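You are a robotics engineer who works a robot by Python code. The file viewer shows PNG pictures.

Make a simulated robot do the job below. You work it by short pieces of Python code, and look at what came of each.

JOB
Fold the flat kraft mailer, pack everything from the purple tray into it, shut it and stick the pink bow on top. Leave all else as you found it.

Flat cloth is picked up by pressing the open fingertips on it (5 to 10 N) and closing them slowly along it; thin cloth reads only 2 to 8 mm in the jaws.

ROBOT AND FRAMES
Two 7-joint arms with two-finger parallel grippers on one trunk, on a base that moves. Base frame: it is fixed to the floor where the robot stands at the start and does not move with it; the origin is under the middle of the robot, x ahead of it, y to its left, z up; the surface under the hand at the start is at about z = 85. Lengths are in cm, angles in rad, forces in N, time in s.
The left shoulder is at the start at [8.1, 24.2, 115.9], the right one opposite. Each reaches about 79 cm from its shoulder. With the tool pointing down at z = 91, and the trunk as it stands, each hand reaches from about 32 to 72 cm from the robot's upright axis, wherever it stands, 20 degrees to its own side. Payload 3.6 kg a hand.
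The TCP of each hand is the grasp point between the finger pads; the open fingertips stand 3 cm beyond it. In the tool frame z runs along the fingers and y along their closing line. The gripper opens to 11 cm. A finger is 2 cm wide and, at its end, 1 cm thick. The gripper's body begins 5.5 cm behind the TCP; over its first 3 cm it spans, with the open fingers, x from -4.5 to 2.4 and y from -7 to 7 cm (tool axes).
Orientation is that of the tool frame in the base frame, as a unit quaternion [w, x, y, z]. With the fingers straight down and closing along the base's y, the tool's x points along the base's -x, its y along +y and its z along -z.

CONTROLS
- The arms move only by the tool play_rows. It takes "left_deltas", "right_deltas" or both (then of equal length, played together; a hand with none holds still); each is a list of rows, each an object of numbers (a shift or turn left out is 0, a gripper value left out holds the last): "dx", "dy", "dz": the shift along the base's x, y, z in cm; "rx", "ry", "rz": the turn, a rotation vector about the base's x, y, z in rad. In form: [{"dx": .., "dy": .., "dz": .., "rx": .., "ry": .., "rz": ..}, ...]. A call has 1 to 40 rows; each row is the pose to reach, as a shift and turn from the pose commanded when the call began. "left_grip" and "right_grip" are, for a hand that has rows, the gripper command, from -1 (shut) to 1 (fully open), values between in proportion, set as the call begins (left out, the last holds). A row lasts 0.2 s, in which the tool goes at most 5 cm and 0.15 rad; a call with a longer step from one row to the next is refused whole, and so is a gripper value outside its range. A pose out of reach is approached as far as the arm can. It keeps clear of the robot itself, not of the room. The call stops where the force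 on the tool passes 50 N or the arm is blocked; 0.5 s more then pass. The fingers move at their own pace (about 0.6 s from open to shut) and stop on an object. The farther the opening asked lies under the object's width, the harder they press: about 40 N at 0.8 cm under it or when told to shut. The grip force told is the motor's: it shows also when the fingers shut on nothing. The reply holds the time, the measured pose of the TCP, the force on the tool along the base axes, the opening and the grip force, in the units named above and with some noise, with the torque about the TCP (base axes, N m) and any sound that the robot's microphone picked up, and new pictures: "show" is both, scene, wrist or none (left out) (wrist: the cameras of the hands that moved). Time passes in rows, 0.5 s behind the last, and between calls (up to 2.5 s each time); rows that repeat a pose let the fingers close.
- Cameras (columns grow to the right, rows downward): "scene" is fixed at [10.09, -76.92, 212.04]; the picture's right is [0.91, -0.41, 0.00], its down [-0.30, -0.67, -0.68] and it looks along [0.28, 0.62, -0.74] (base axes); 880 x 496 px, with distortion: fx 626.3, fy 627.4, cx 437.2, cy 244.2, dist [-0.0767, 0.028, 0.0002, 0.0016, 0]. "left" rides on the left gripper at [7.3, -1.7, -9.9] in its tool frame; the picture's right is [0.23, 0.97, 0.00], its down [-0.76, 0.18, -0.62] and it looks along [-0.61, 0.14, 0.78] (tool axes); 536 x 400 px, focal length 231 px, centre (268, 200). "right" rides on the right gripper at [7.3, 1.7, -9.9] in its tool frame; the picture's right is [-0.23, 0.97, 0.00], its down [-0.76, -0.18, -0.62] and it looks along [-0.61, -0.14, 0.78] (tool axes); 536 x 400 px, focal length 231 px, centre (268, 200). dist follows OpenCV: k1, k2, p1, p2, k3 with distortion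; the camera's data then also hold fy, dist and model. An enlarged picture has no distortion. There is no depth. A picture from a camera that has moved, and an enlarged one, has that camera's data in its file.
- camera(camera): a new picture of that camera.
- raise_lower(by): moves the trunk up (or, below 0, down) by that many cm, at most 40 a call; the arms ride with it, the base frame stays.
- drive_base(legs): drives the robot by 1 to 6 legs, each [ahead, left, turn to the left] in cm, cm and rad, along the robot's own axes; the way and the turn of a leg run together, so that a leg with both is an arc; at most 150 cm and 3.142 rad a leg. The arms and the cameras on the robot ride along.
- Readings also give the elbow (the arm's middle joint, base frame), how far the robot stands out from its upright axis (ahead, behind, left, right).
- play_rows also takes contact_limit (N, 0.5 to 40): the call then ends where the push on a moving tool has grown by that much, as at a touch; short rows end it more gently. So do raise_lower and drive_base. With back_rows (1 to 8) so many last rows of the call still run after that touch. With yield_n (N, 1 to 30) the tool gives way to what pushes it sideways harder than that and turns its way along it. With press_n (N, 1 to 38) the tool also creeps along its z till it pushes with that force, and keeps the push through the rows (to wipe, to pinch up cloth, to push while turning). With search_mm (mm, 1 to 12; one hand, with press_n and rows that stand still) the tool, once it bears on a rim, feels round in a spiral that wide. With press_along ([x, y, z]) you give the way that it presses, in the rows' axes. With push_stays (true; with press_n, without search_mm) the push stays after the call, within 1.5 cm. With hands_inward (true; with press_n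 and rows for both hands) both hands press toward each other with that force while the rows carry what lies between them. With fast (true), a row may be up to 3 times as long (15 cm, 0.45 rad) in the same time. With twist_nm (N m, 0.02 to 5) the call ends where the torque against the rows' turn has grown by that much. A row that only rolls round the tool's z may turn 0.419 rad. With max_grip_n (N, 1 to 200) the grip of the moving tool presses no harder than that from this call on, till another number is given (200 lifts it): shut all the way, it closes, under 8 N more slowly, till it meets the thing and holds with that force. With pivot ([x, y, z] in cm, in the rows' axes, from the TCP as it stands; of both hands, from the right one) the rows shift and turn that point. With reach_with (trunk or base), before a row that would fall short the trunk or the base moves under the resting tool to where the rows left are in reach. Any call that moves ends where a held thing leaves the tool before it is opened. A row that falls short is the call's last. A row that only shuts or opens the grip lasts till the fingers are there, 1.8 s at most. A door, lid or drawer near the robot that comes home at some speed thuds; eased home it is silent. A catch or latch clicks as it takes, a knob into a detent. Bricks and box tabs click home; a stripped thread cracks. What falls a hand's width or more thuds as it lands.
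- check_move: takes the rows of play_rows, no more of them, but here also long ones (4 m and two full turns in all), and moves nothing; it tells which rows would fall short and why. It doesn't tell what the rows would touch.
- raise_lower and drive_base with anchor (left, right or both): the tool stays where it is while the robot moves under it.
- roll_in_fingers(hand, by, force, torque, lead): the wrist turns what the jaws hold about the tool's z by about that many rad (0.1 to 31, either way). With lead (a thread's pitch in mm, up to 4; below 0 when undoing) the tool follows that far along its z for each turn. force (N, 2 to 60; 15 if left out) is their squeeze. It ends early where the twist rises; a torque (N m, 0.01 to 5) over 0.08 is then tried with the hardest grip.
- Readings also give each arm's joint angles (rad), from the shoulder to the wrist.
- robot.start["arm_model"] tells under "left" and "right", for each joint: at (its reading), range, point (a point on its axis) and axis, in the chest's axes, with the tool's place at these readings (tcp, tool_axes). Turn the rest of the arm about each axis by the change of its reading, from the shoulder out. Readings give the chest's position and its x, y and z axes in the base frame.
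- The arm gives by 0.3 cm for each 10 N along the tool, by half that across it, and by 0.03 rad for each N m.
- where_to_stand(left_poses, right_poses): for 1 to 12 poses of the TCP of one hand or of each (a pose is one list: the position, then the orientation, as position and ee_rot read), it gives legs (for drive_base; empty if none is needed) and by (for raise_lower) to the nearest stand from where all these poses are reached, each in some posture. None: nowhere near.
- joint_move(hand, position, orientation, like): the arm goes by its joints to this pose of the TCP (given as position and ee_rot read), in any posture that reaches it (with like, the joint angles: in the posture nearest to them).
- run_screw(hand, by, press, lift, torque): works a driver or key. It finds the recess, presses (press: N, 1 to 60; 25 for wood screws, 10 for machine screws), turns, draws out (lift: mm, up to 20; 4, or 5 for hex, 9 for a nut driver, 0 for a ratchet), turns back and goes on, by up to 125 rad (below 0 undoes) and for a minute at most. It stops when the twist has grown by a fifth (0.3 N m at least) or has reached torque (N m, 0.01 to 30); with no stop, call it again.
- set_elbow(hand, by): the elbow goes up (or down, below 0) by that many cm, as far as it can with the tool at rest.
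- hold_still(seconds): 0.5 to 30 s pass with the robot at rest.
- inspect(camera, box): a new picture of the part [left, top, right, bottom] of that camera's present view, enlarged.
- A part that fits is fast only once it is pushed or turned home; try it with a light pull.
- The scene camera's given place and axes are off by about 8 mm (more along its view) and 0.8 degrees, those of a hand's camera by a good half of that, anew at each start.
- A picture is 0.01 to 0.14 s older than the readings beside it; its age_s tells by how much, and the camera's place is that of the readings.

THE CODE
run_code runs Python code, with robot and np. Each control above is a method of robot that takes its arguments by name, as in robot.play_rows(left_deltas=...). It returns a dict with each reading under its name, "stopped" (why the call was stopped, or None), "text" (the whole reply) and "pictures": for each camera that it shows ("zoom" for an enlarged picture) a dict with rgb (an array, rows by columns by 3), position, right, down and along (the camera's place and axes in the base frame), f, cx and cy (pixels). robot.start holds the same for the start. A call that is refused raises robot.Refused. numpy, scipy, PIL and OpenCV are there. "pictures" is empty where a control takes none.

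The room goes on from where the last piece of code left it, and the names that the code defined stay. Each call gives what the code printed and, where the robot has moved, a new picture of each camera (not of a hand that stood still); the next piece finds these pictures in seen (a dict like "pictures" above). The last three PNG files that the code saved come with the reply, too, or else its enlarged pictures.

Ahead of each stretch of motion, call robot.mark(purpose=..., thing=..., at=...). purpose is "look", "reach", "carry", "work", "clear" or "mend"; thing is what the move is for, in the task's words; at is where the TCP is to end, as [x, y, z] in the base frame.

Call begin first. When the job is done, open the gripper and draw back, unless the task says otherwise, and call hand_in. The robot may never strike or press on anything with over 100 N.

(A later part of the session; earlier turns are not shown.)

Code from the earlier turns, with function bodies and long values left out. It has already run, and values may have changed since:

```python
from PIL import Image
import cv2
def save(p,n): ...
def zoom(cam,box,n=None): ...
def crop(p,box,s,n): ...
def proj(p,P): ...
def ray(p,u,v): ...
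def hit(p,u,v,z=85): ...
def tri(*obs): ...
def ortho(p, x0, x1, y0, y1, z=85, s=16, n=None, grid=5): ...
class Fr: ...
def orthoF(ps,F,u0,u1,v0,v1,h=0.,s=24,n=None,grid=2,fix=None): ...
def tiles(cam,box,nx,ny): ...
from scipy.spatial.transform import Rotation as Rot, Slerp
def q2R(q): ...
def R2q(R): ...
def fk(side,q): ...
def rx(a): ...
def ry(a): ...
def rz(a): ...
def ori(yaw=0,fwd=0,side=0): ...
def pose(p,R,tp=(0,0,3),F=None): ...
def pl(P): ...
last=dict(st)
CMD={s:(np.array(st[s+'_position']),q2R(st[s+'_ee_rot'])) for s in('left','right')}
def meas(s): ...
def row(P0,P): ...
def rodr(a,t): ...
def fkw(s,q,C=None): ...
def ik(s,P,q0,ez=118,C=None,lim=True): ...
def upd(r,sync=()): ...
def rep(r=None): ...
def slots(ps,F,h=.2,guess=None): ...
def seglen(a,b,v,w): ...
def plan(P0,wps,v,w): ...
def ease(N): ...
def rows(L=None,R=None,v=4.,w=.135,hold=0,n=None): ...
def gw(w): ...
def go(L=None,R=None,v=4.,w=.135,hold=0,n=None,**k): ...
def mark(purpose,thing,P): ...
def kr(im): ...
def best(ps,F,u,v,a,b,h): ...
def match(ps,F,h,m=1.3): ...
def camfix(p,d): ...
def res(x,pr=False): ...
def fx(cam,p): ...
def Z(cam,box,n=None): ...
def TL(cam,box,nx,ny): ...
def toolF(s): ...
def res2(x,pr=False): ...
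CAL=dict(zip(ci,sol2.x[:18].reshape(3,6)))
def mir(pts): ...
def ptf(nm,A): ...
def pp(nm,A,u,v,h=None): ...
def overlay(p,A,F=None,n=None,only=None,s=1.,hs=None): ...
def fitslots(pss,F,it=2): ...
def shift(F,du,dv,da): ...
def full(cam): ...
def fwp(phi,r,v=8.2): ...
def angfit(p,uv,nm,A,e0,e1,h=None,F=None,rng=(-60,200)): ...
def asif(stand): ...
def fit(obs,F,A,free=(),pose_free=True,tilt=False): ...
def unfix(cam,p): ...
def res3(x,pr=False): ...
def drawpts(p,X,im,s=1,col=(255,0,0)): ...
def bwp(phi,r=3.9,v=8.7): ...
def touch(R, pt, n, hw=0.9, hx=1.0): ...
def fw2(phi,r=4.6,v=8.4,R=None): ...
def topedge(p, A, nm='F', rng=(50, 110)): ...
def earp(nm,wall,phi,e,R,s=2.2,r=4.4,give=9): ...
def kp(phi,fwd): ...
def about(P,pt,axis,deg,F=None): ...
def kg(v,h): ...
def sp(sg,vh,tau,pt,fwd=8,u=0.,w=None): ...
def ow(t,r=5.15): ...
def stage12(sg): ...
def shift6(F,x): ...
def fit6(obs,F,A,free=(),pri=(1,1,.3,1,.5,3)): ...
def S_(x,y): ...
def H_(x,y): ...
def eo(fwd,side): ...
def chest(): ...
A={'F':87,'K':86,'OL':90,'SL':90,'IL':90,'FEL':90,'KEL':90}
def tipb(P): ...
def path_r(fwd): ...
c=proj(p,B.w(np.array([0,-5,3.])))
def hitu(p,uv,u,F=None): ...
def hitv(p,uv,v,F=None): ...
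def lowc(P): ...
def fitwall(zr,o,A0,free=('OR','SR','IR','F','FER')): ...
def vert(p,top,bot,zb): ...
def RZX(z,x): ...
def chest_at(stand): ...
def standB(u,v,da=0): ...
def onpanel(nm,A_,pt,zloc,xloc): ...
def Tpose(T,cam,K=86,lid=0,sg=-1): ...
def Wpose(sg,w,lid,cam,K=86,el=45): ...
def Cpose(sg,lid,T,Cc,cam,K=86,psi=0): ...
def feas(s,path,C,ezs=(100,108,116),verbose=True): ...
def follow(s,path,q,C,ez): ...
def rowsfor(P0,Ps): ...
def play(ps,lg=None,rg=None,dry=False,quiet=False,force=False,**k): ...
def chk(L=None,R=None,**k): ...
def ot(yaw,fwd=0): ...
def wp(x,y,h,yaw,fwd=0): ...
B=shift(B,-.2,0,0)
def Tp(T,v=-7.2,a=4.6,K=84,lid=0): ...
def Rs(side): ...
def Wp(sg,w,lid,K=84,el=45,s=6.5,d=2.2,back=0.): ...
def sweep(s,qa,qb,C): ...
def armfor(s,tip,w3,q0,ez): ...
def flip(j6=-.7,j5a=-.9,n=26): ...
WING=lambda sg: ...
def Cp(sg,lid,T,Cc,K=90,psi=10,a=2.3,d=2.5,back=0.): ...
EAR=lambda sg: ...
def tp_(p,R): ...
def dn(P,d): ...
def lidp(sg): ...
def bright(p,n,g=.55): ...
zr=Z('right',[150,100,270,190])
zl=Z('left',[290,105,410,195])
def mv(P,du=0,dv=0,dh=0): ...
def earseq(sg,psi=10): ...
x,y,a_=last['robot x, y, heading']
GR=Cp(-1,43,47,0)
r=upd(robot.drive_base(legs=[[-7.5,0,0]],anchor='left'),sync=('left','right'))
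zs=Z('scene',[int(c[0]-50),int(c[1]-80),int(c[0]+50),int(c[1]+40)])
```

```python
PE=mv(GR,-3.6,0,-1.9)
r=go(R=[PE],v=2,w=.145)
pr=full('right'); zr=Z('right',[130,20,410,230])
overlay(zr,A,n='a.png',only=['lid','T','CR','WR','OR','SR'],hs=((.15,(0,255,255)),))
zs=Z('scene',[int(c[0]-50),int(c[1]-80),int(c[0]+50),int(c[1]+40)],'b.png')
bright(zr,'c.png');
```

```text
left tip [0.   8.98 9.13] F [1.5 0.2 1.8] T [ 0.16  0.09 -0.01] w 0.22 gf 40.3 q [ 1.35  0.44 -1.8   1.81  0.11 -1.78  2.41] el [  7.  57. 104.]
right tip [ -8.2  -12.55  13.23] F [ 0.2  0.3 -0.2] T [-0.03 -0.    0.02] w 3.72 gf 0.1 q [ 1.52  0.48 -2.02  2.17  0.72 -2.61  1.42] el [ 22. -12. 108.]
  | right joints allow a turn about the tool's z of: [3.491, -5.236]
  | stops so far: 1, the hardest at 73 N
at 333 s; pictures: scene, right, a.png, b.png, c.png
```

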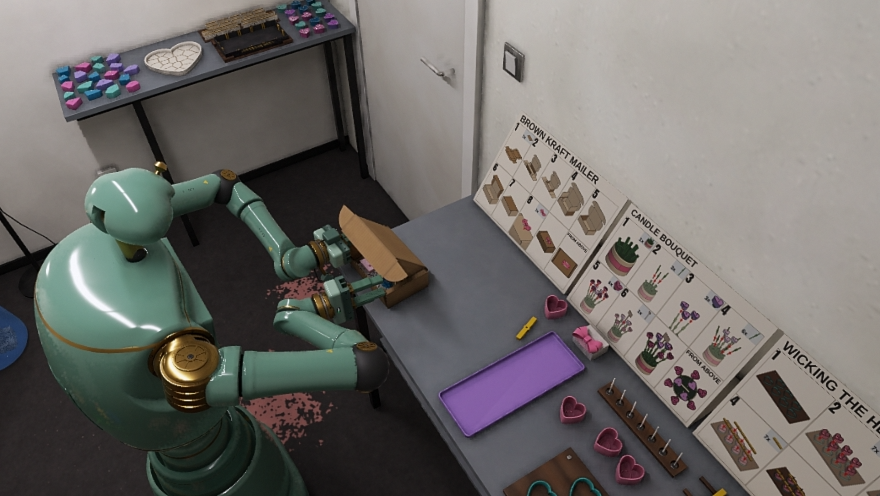

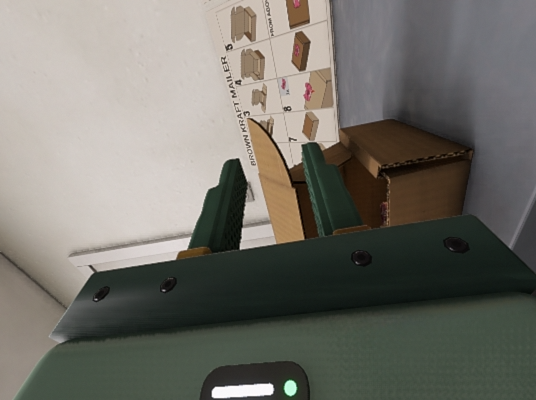

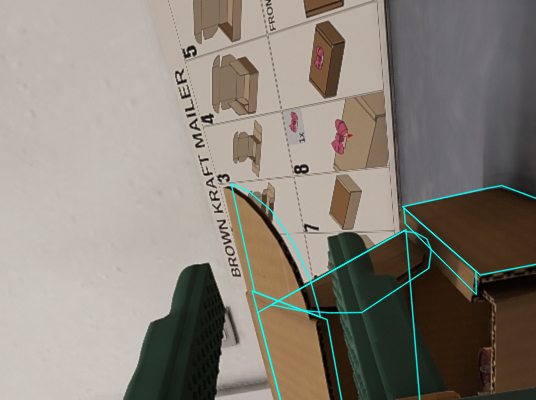

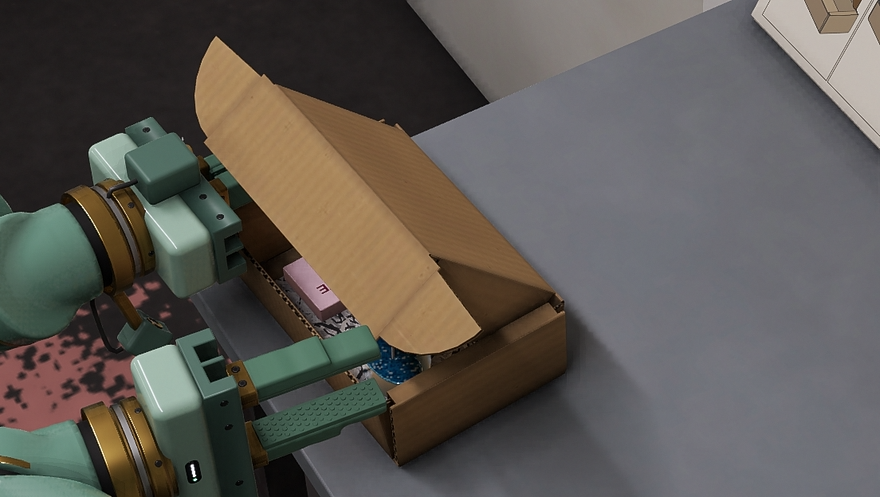

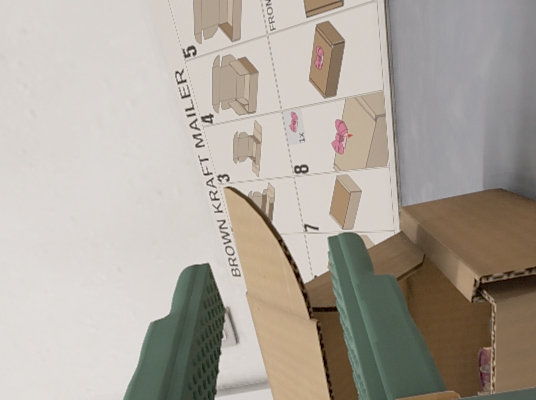

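```python
print(CAL)
zr=Z('right',[195,125,345,237])
def drawfing(p,s,n,w=None):
    P=meas(s); w=last[s+'_grip_width'] if w is None else w
    im=(255*(p['rgb']/255.)**.55).astype(np.uint8).copy()
    for sg in(1,-1):
        L=[[(1,sg*w/2,3),(1,sg*w/2,-4)],[(-1,sg*w/2,3),(-1,sg*w/2,-4)],[(1,sg*w/2,3),(-1,sg*w/2,3)],[(1,sg*w/2,3),(1,sg*(w/2+.9),3)],[(1,sg*(w/2+.9),3),(1,sg*(w/2+.9),.3)]]
        for l in L:
            uv=proj(p,np.array(l,float)@P[1].T+P[0])-.5
            cv2.line(im,tuple(np.round(uv[0]*16).astype(int)),tuple(np.round(uv[1]*16).astype(int)),(255,255,0),1,cv2.LINE_AA,4)
    Image.fromarray(im).save(n)
drawfing(zr,'right','a.png')
zraw=zoom('right',[195,125,345,237]); drawfing(zraw,'right','b.png')
```

```text
{'left': array([-0.20026261,  0.24908999, -1.04045105, -0.00431811, -0.00140052,
       -0.00309518]), 'right': array([-0.44629039,  0.33158814,  0.10370334,  0.00830085, -0.00486419,
        0.00256691]), 'scene': array([ 0.30110971, -0.03248699, -0.54389541,  0.0048199 , -0.01360519,
        0.00682443])}
at 333 s; pictures: a.png, b.png
```

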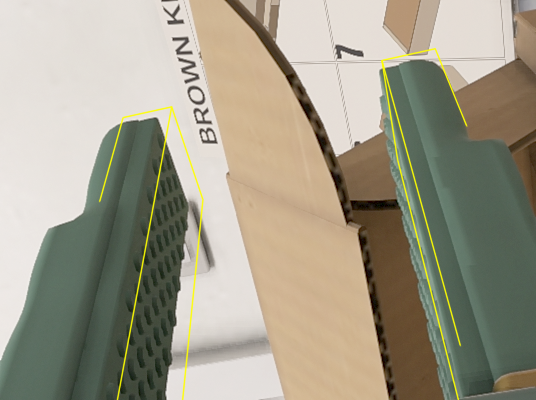

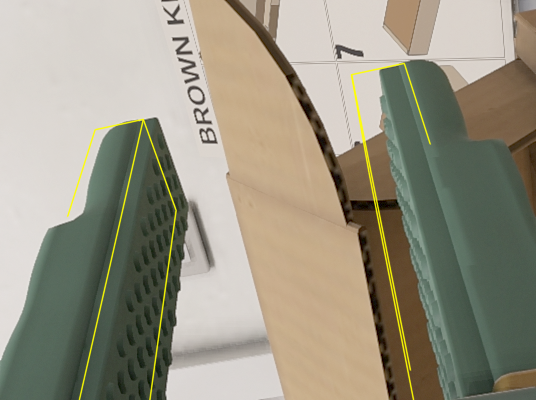

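```python
zr=Z('right',[130,20,410,230])
def sh(p,dx,dy=0):
    q=dict(p); q['cx']=p['cx']+dx; q['cy']=p['cy']+dy; return q
zr2=sh(zr,-4,4)
obs=[(zs,(217,37),'CL',(25.27,15.0,0)),(zs,(481,329),'CR',(25.27,-15.0,0)),(zs,(439,267),'T',(24.87,-9.92,0)),(zs,(266,75),'T',(24.87,9.92,0)),(zs,(401,464),'OR',(-6.19,-10.2,0)),(zs,(567,370),'OR',(6.19,-10.2,0)),(zs,(566,310),'OR',(6.33,-16.08,0)),(zs,(388,406),'OR',(-6.33,-16.08,0)),
(zr2,(226,186),'CR',(25.27,-15.0,0)),(zr2,(316,321),'T',(30.35,-9.92,0)),(zr2,(401,208),'OR',(6.33,-16.08,0)),(zr2,(476,279),'OR',(-6.33,-16.08,0)),(zr2,(499,189),'OR',(6.19,-10.2,0))]
B2,A2=fit(obs,B,A,('lid','T','K'))
overlay(zs,A2,B2,n='b.png',only=['K','lid','T','CR','WR','CL','OR','SR','F'],hs=((0,(0,255,255)),));
overlay(zr2,A2,B2,n='a.png',only=['lid','T','CR','WR','OR','SR'],hs=((0,(0,255,255)),));
print(B.l(B2.w(pp('T',A2,24.63,-9.92))).round(2),B.l(B2.w(pp('T',A2,24.63,9.92))).round(2),pp('T',A,24.63,-9.92).round(2))
```

```text
res [ 0.11 -0.15  0.12  0.   -0.01  0.14 -0.13  0.02  0.01  0.11 -0.01  0.17
  0.02  0.07  0.25  0.07  0.01  0.15  0.04  0.09 -0.13  0.18  0.06  0.01
 -0.01  0.04] shift [-0.15  0.12  0.1 ] pose [40.04 27.53 85.  ] 11.68 {'lid': 48.9, 'T': 80.9, 'K': 83.9}
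[-1.92 -9.8  15.19] [-1.95 10.04 15.19] [-2.42 -9.92 15.2 ]
at 333 s; pictures: b.png, a.png
```

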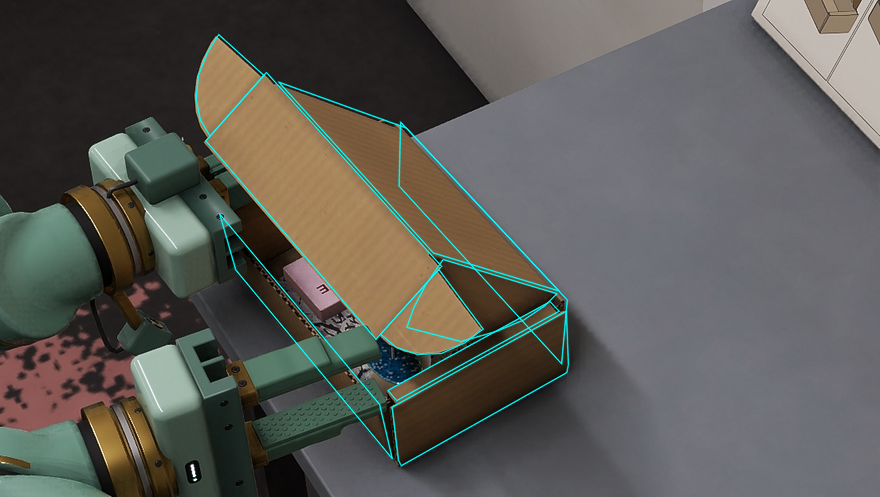

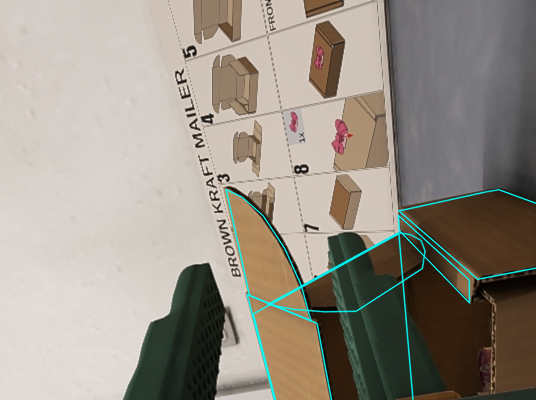

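```python
B=B2; K0=85.5
def Cq(sg,lam,eps,Cc,K=K0,psi=10,a=2.3,d=2.5):
    return Cp(sg,180-K-lam,lam-eps,Cc,K=K,psi=psi,a=a,d=d)
A.update(K=K0,lid=180-K0-47.2,T=81)
GR=Cq(-1,47.2,0,0); print(tipb(GR))
mark('reach','right ear of the lid flap',GR)
r=go(R=[mv(GR,-1.5,0,-1.8),mv(GR,.7,0,-1.7),mv(GR,.45,0,-.8),GR],v=1.1,contact_limit=10)
zr=Z('right',[130,20,410,230]); bright(zr,'c.png')
if not r['stopped']:
    r=play({'right':[CMD['right']]},rg=0,max_grip_n=38)
zr=Z('right',[130,20,410,230]); bright(zr,'a.png')
zs=Z('scene',[int(c[0]-50),int(c[1]-80),int(c[0]+50),int(c[1]+40)],'b.png')
```

```text
[ -4.24 -12.42  15.21]
left tip [0.17 8.88 9.13] F [0.1 0.1 0.9] T [0.13 0.11 0.05] w 0.22 gf 40.5 q [ 1.35  0.44 -1.8   1.82  0.11 -1.78  2.41] el [  7.  57. 104.]
right tip [ -4.06 -12.33  15.19] F [ 0.2  0.5 -1.2] T [-0.01  0.02  0.01] w 3.72 gf 0.3 q [ 1.68  0.44 -2.08  2.08  0.72 -2.4   1.35] el [ 23. -11. 113.]
  | right joints allow a turn about the tool's z of: [3.665, -4.887]
  | stops so far: 1, the hardest at 73 N
left tip [0.28 8.76 9.04] F [ 1.2  2.  -1. ] T [0.24 0.18 0.22] w 0.22 gf 40.4 q [ 1.35  0.44 -1.8   1.81  0.12 -1.79  2.4 ] el [  7.  57. 104.]
right tip [ -4.14 -12.45  15.25] F [-1.4 -2.6  1.3] T [ 0.02 -0.04 -0.08] w 0.18 gf 39.8 q [ 1.68  0.44 -2.07  2.08  0.72 -2.4   1.36] el [ 23. -11. 113.]
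  | right joints allow a turn about the tool's z of: [3.665, -4.887]
  | stops so far: 1, the hardest at 73 N
at 336 s; pictures: scene, right, left, c.png, a.png, b.png
```

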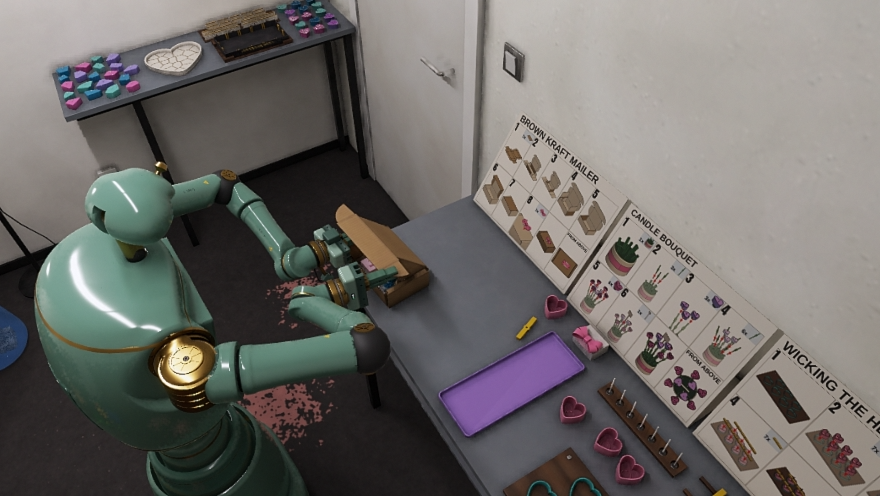

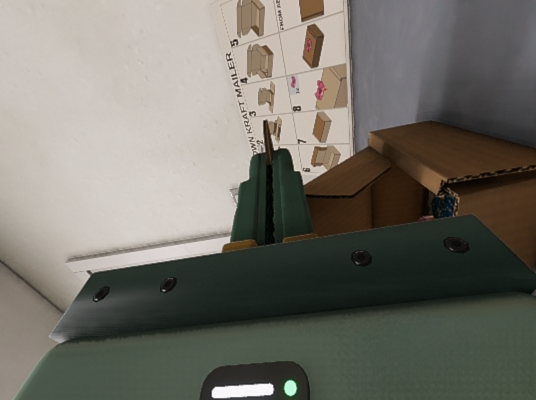

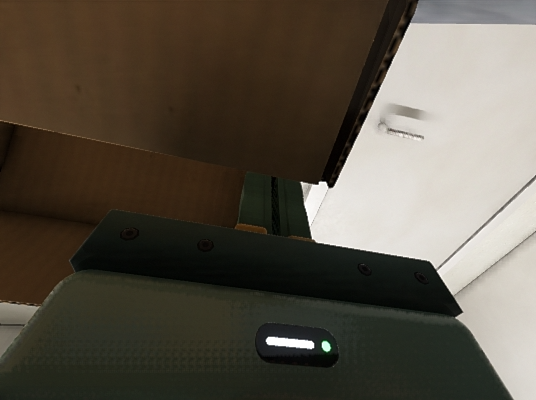

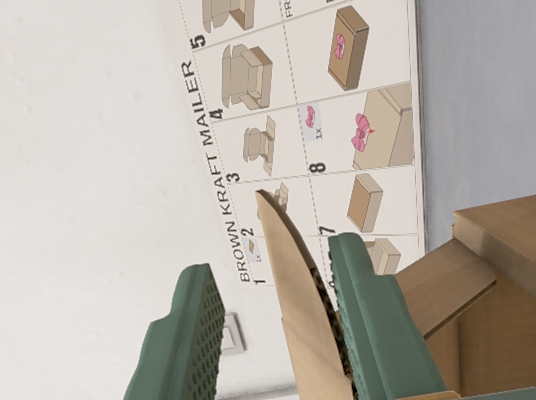

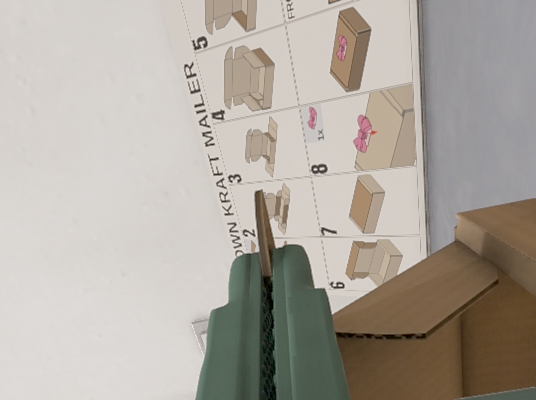

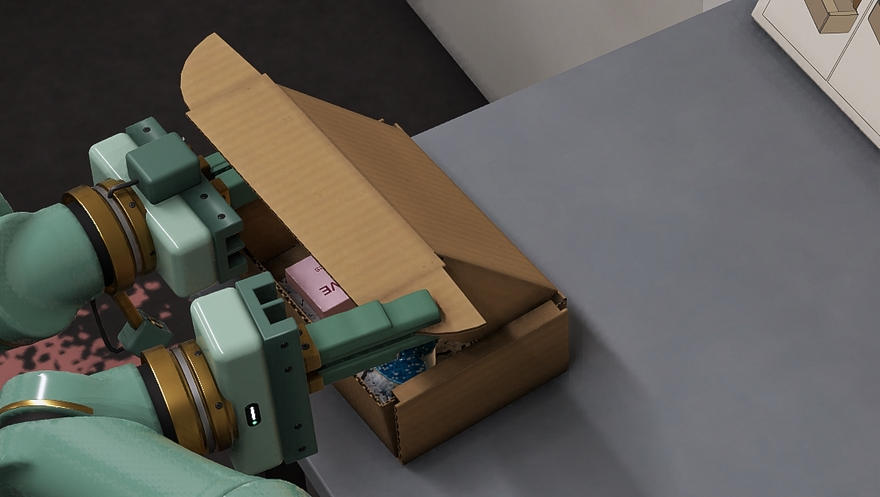

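```python
GL=Cq(1,47.2,0,0); P=CMD['left']
PEL=mv(GL,-4.6,0,-.1)
mark('reach','left ear of the lid flap',GL)
sl=Slerp([0,1],Rot.from_matrix([P[1],PEL[1]]))
W=[mv(P,-6.5),tp_((-8.8,9.8,10.3),sl(.2).as_matrix()),tp_((-9.6,11.5,13.5),sl(.6).as_matrix()),PEL]
a=[P]+rows(L=W,v=2.6,w=.145)['left']
r=play({'left':a},lg=2.6)
zl=Z('left',[126,20,406,230])
A.update(T=47.2)
overlay(zl,A,n='a.png',only=['lid','T','CL','WL','OL','SL'],hs=((.15,(0,255,255)),))
zs=Z('scene',[int(c[0]-50),int(c[1]-80),int(c[0]+50),int(c[1]+40)])
overlay(zs,A,n='b.png',only=['K','lid','T','CR','WR','CL','OR','SR','F'],hs=((0,(0,255,255)),));
Image.fromarray(zs['rgb']).save('c.png')
```

```text
left tip [-8.79 12.36 15.14] F [ 0.1 -0.6 -1.3] T [-0.01 -0.03  0.02] w 2.61 gf 0.1 q [ 1.47  0.46 -1.91  2.19  0.71 -2.63  1.31] el [  7.  58. 108.]
right tip [ -4.13 -12.41  15.26] F [0.8 0.4 1.8] T [ 0.02 -0.17 -0.09] w 0.18 gf 39.9 q [ 1.67  0.44 -2.07  2.08  0.72 -2.4   1.36] el [ 23. -11. 113.]
  | left joints allow a turn about the tool's z of: [5.236, -3.491]
  | stops so far: 1, the hardest at 73 N
at 340 s; pictures: scene, left, a.png, b.png, c.png
```

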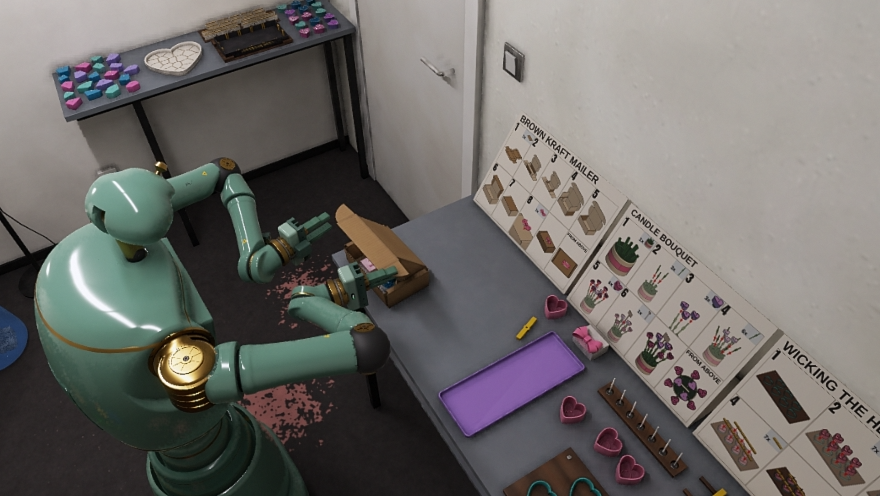

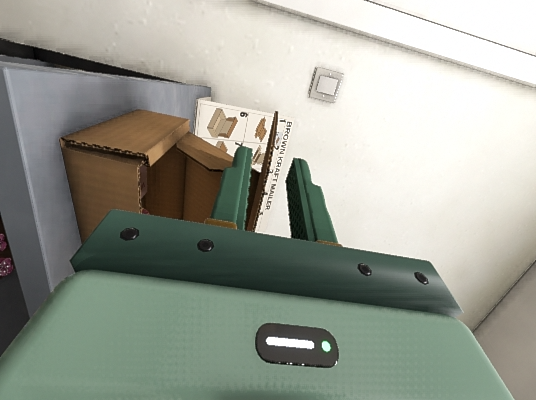

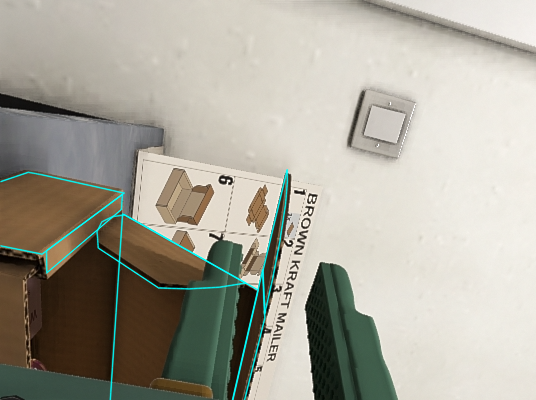

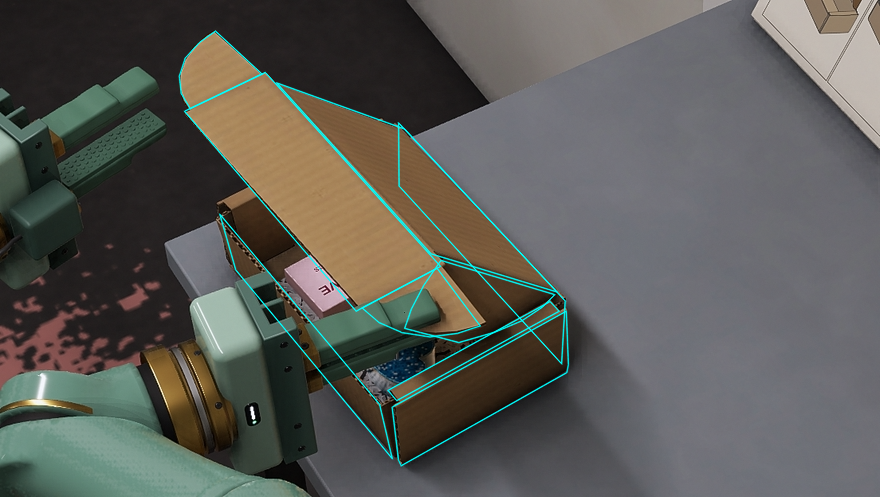

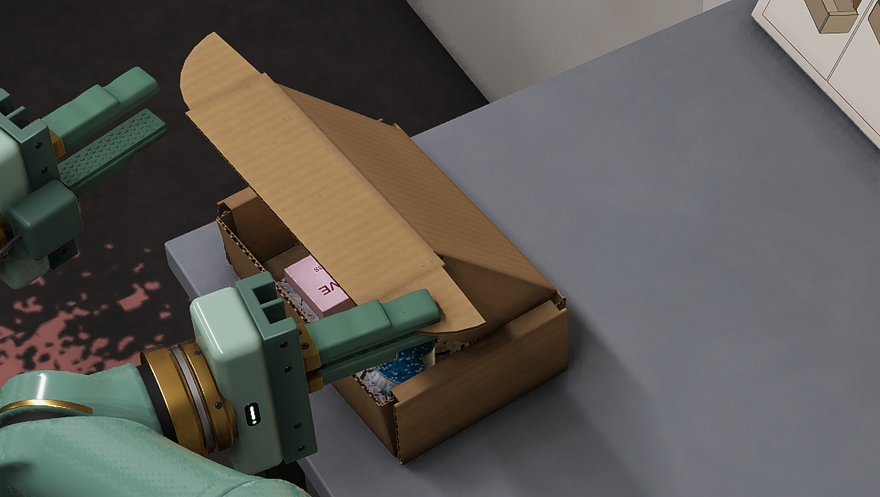

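```python
r=go(L=[mv(GL,0,0,.05)],v=1.5,lg=1.8,quiet=True)
r=play({'left':[CMD['left']]},lg=0,max_grip_n=38)
cs=np.arange(7.5,91,7.5)
mark('work','ears of the lid flap',Cq(-1,47.2,0,90))
r=go(L=[Cq(1,47.2,0,c_) for c_ in cs],R=[Cq(-1,47.2,0,c_) for c_ in cs],v=1.0,w=.12,contact_limit=14)
zs=Z('scene',[int(c[0]-50),int(c[1]-80),int(c[0]+50),int(c[1]+40)],'b.png')
zr=Z('right',[130,0,410,210]); bright(zr,'a.png'); zl=Z('left',[126,0,406,210]); bright(zl,'c.png');
```

```text
left tip [-4.13 12.27 15.3 ] F [-1.4  0.4 -0.4] T [ 0.01 -0.07 -0.37] w 0.19 gf 40.4 q [ 1.62  0.42 -2.    2.06  0.67 -2.38  1.27] el [  9.  57. 112.]
right tip [ -4.14 -12.33  15.28] F [-0.2 -0.7  2.8] T [ 0.02 -0.04  0.22] w 0.18 gf 39.7 q [ 1.68  0.44 -2.07  2.08  0.72 -2.4   1.35] el [ 23. -11. 113.]
  | left joints allow a turn about the tool's z of: [4.887, -3.491]
  | stops so far: 1, the hardest at 73 N
left tip [-4.2   9.73 12.86] F [ 2.  -3.1  1.3] T [ 0.07 -0.66  0.31] w 0.19 gf 40.5 q [ 1.32  0.54 -1.65  2.1   0.32 -1.93  2.26] el [  4.  59. 104.]
right tip [-4.38 -9.86 12.69] F [-1.6  3.6  1.9] T [-0.11  0.54  0.28] w 0.18 gf 40.3 q [ 1.42  0.59 -1.73  2.14  0.4  -1.92  2.33] el [ 21. -16. 107.]
  | left joints allow a turn about the tool's z of: [6.109, -2.269]
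  | right joints allow a turn about the tool's z of: [2.269, -6.109]
  | stops so far: 1, the hardest at 73 N
at 346 s; pictures: scene, right, left, b.png, a.png, c.png
```

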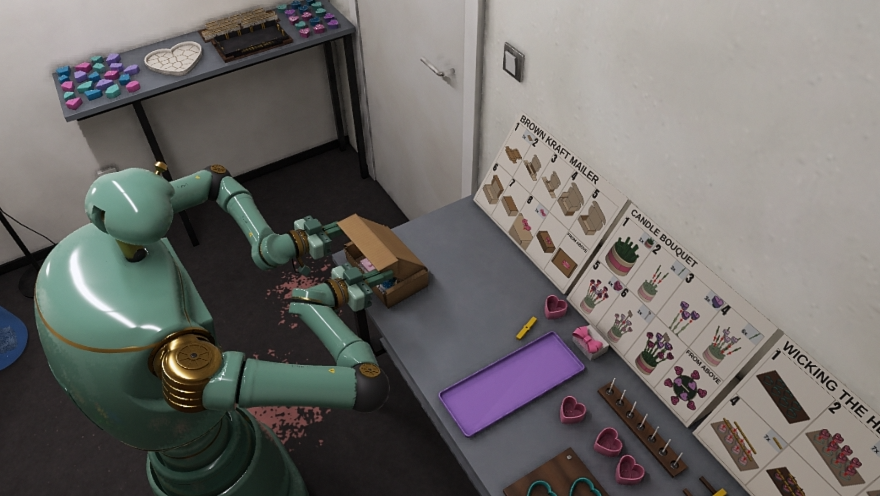

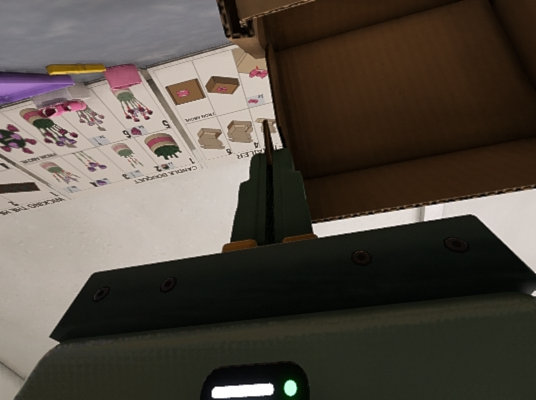

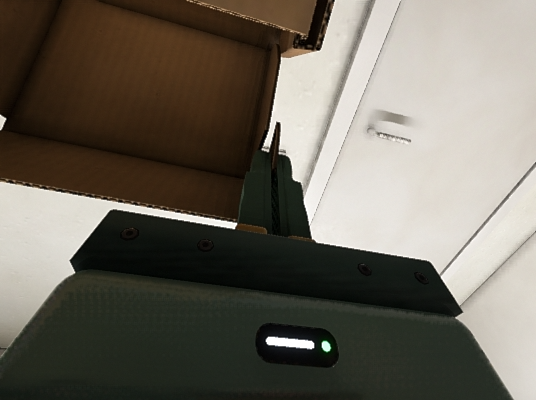

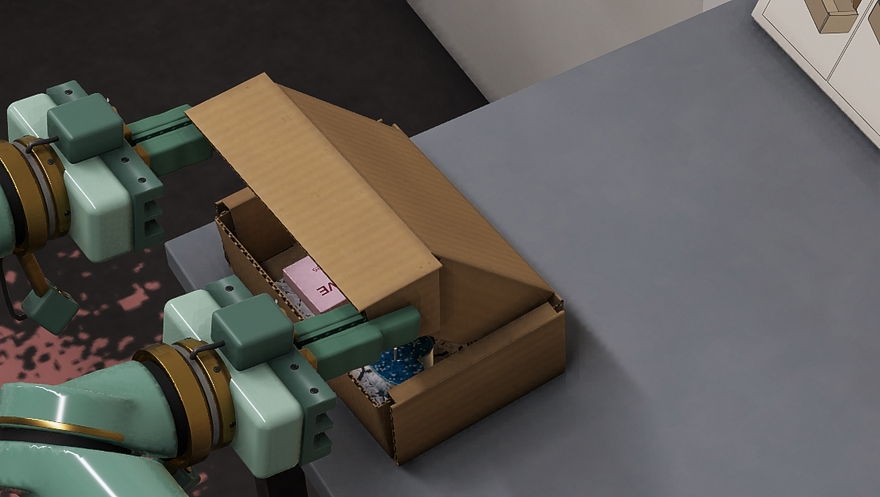

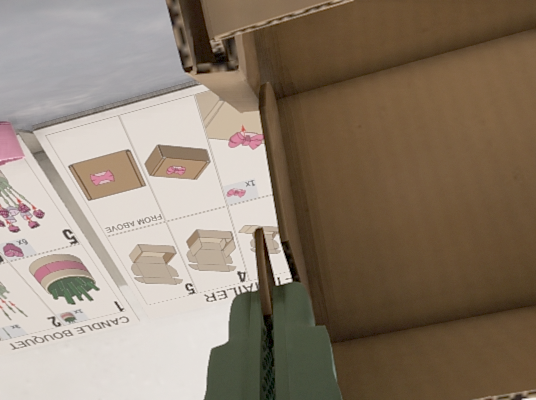

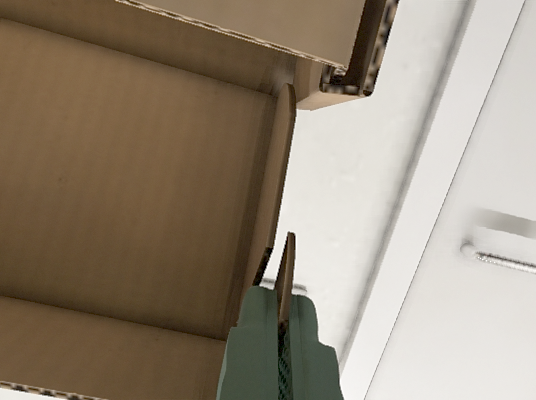

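```python
def ang(s):
    R=B.R.T@meas(s)[1]; y=R[:,1]; y=y*np.sign(y[1]); z=R[:,2]
    return dict(roll=np.degrees(np.arcsin(y[2])).round(2),yaw=np.degrees(-np.arcsin(y[0])).round(2),pitch=np.degrees(np.arcsin(-z[2])).round(2))
r=upd(robot.hold_still(seconds=.5)) if False else None
print(ang('left'),ang('right'))
print(B.l(meas('left')[0]).round(2),B.l(meas('right')[0]).round(2),B.l(CMD['left'][0]).round(2),B.l(CMD['right'][0]).round(2))
zr=Z('right',[205,0,305,75]); bright(zr,'a.png'); zl=Z('left',[250,0,350,75]); bright(zl,'c.png')
zs=Z('scene',[378,280,408,308],'b.png')
```

```text
{'roll': np.float64(-0.13), 'yaw': np.float64(0.3), 'pitch': np.float64(8.82)} {'roll': np.float64(-0.01), 'yaw': np.float64(0.06), 'pitch': np.float64(11.01)}
[-7.16  9.71 13.32] [-7.33 -9.86 13.26] [-7.19  9.92 13.23] [-7.19 -9.92 13.23]
at 346 s; pictures: a.png, c.png, b.png
```

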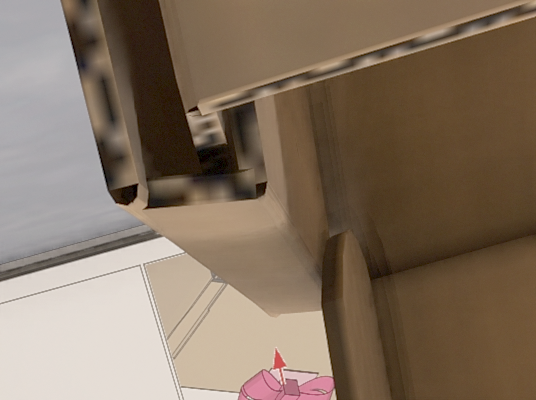

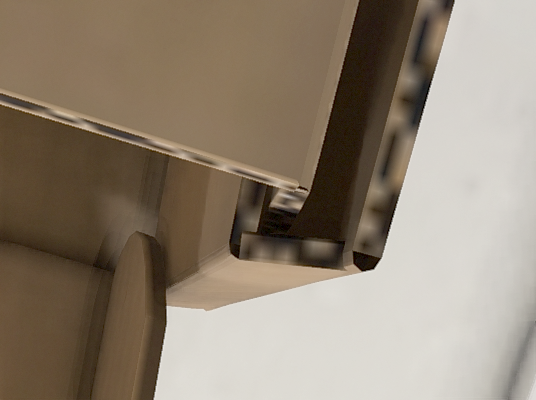

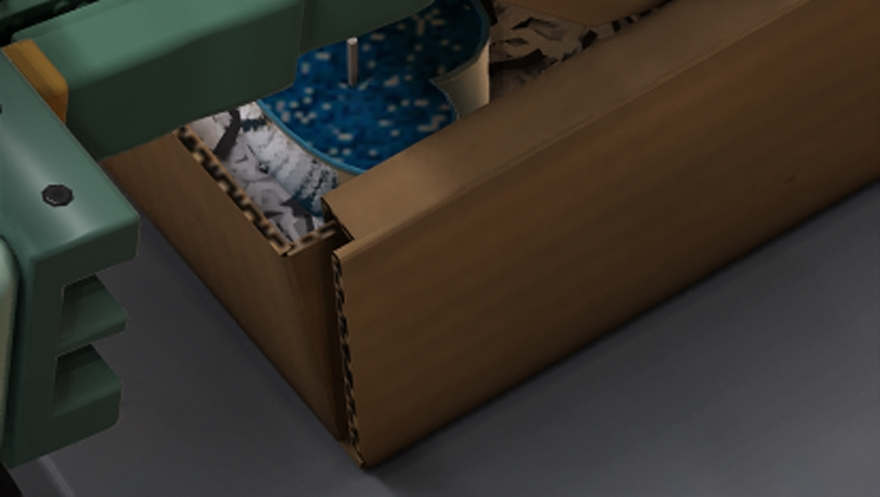

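```python
def TK(lam,eps,K=None):
    K=K0 if K is None else K
    R,t=ptf('T',{'K':K,'lid':180-K-lam,'T':lam-eps}); return B.R@R,B.w(t)
def grab(P,lam,eps):
    R,t=TK(lam,eps); return (R.T@(P[0]-t),R.T@P[1])
def put(G,lam,eps,K=None):
    R,t=TK(lam,eps,K); return (R@G[0]+t,R@G[1])
def turnP(P,ax,deg): return (P[0],rodr(B.R@np.array(ax,float),np.radians(deg))@P[1])
PL0=turnP(mv(CMD['left'],0,-.12,.05),(0,1,0),-1.1); PR0=turnP(mv(CMD['right'],-.05,.08,0),(0,1,0),1.0)
GRIP={'left':grab(PL0,47.2,0),'right':grab(PR0,47.2,0)}
def eartip(lam,eps,d=5.08): return pp('CR',{'K':K0,'lid':180-K0-lam,'T':lam-eps,'CR':90},24.87+.078*d,-9.92-d).round(2)
seq=[(44,4),(40,9),(33,16.5),(27,20.5),(23,19)]
print([eartip(*s) for s in seq])
def both(seq,**k): return go(L=[put(GRIP['left'],*s) for s in seq],R=[put(GRIP['right'],*s) for s in seq],**k)
mark('work','mailer lid',put(GRIP['right'],*seq[-1]))
r=both(seq,v=.8,w=.06,contact_limit=12)
print(ang('left'),ang('right'))
zs=Z('scene',[int(c[0]-50),int(c[1]-60),int(c[0]+50),int(c[1]+40)],'b.png')
zr=Z('right',[200,60,340,165]); bright(zr,'a.png'); zl=Z('left',[206,60,346,165]); bright(zl,'c.png');
```

```text
[array([-3.43, -9.92,  9.69]), array([-4.45, -9.92,  9.14]), array([-6.  , -9.92,  8.13]), array([-6.98, -9.92,  7.14]), array([-7.24, -9.92,  6.28])]
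left tip [-7.76  9.65  9.46] F [0.6 2.7 1. ] T [0.09 0.17 0.24] w 0.19 gf 39.9 q [ 1.28  0.54 -1.51  2.19  0.73 -2.03  2.2 ] el [  5.  59. 104.]
right tip [-8.1  -9.98  9.26] F [-2.2 -0.8  3.2] T [ 0.07 -0.42  0.11] w 0.18 gf 40.5 q [ 1.4   0.61 -1.61  2.24  0.8  -1.98  2.27] el [ 20. -16. 107.]
  | left joints allow a turn about the tool's z of: [6.109, -2.094]
  | right joints allow a turn about the tool's z of: [2.094, -5.934]
  | stops so far: 1, the hardest at 73 N
{'roll': np.float64(-0.01), 'yaw': np.float64(0.38), 'pitch': np.float64(27.99)} {'roll': np.float64(0.18), 'yaw': np.float64(-0.05), 'pitch': np.float64(30.05)}
at 348 s; pictures: scene, right, left, b.png, a.png, c.png
```

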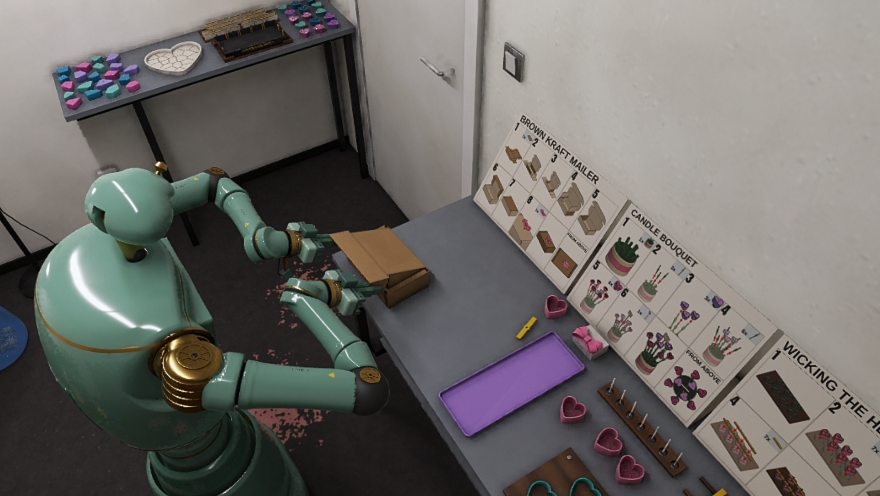

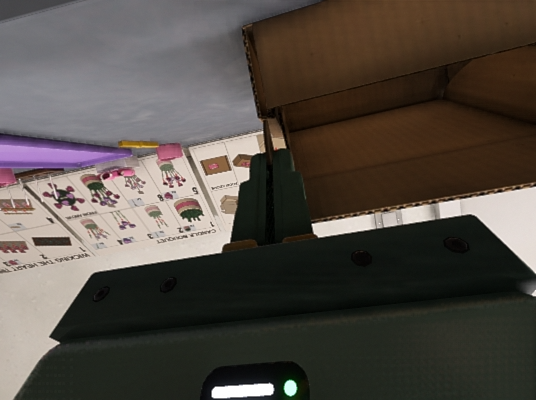

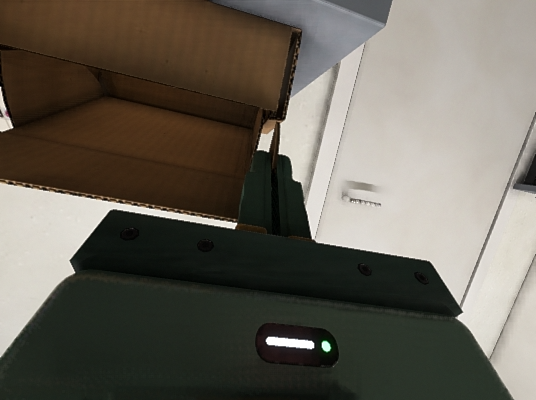

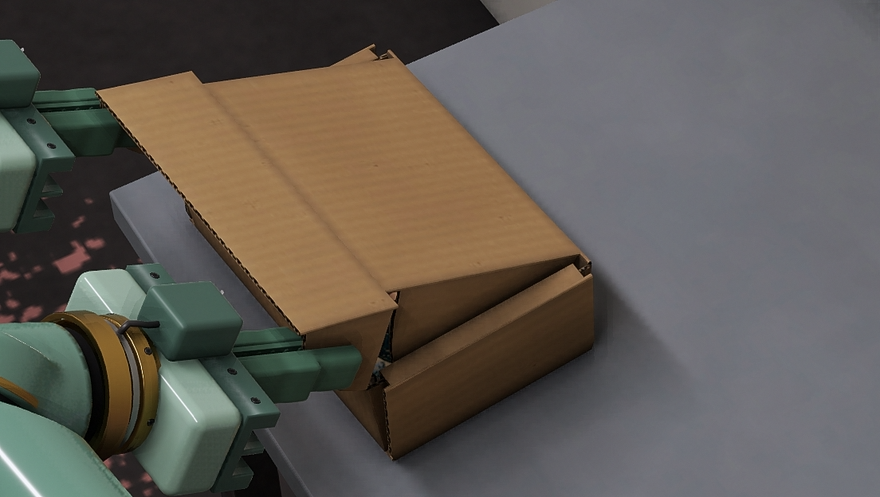

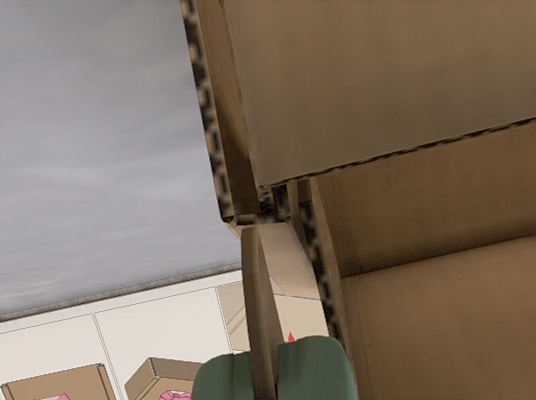

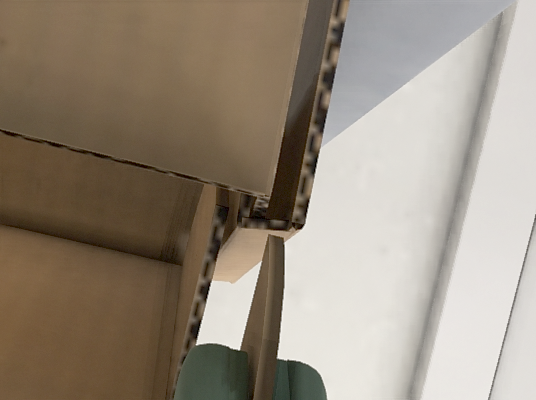

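```python
zr=Z('right',[235,85,301,135]); bright(zr,'a.png',.5); zl=Z('left',[245,85,311,135]); bright(zl,'c.png',.5)
print(B.l(zr['position']).round(2),B.l(zl['position']).round(2))
zs=Z('scene',[368,272,402,300],'b.png')
```

```text
[-22.82  -8.68   9.7 ] [-23.74   7.72   9.03]
at 348 s; pictures: a.png, c.png, b.png
```

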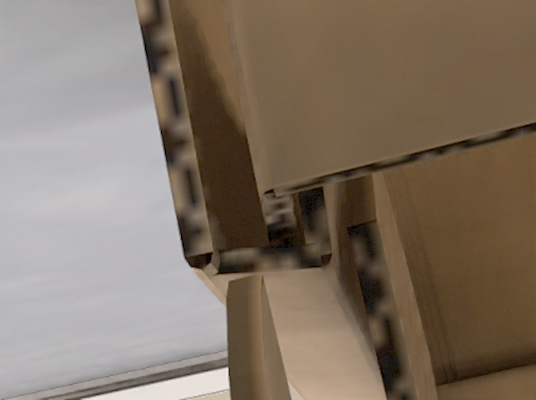

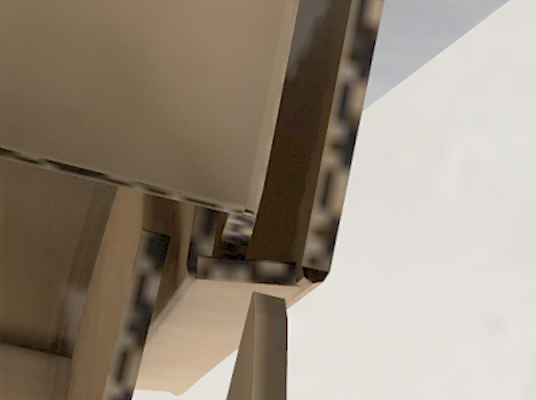

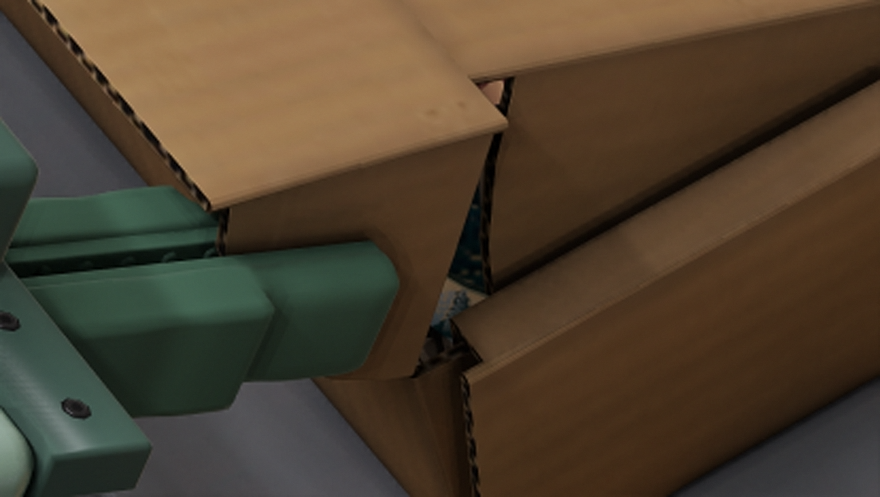

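```python
print('R ear',hitu(zr,(229,281),-7.3).round(2),hitu(zr,(263,275),-7.3).round(2))
print('R outer wall',hitu(zr,(184,255),-6.35).round(2),hitu(zr,(212,252),-6.35).round(2),'lower',hitu(zr,(141,20),-6.35).round(2),hitu(zr,(171,20),-6.35).round(2))
print('R front corner',hitu(zr,(259,190),-6.65).round(2),hitu(zr,(226,20),-6.45).round(2))
print('L ear',hitu(zl,(252,291),-7.1).round(2),hitu(zl,(287,299),-7.1).round(2))
print('L outer wall',hitu(zl,(303,266),-6.3).round(2),hitu(zl,(332,268),-6.3).round(2),'lower',hitu(zl,(349,20),-6.3).round(2),hitu(zl,(379,20),-6.3).round(2))
print('L front corner',hitu(zl,(258,210),-6.6).round(2),hitu(zl,(293,20),-6.4).round(2))
```

```text
R ear [ -7.3  -10.15   6.49] [-7.3  -9.87  6.51]
R outer wall [ -6.35 -10.57   5.99] [ -6.35 -10.33   6.02] lower [ -6.35 -10.53   4.04] [ -6.35 -10.28   4.1 ]
R front corner [-6.65 -9.81  5.69] [-6.45 -9.82  4.25]
L ear [-7.1   9.63  6.42] [-7.1   9.94  6.42]
L outer wall [-6.3  10.13  5.98] [-6.3  10.39  5.94] lower [-6.3  10.07  3.86] [-6.3  10.34  3.79]
L front corner [-6.6   9.59  5.66] [-6.4   9.57  4.  ]
at 348 s; pictures: none, as the robot has not moved
```

```python
seq=[(18,15),(12,9),(6,3),(2,-2)]
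print([eartip(*s) for s in seq])
mark('work','mailer lid',put(GRIP['right'],*seq[-1]))
r=both(seq,v=.5,w=.04,contact_limit=8)
print(ang('left'),ang('right'))
zs=Z('scene',[int(c[0]-50),int(c[1]-60),int(c[0]+50),int(c[1]+40)],'b.png')
zr=Z('right',[220,90,320,190]); bright(zr,'a.png'); zl=Z('left',[226,90,326,190]); bright(zl,'c.png');
```

```text
[array([-7.3 , -9.92,  5.1 ]), array([-7.13, -9.92,  3.65]), array([-6.82, -9.92,  2.22]), array([-6.44, -9.92,  1.28])]
left tip [-8.02  9.88  3.92] F [1.3 2.8 2.2] T [-0.05  0.04  0.15] w 0.2 gf 40.5 q [ 1.14  0.5  -1.8   2.    0.06 -1.96  2.43] el [ 3. 58. 99.]
right tip [-8.21 -9.8   3.76] F [-3.3 -3.1  2.1] T [ 0.03 -0.37  0.22] w 0.18 gf 40.0 q [ 1.22  0.55 -1.87  2.05  0.13 -1.98  2.49] el [ 19. -15. 101.]
  | left joints allow a turn about the tool's z of: [6.283, -1.92]
  | right joints allow a turn about the tool's z of: [2.094, -6.283]
  | stops so far: 1, the hardest at 73 N
{'roll': np.float64(-0.02), 'yaw': np.float64(0.61), 'pitch': np.float64(6.61)} {'roll': np.float64(-0.01), 'yaw': np.float64(0.12), 'pitch': np.float64(8.56)}
at 352 s; pictures: scene, right, left, b.png, a.png, c.png
```

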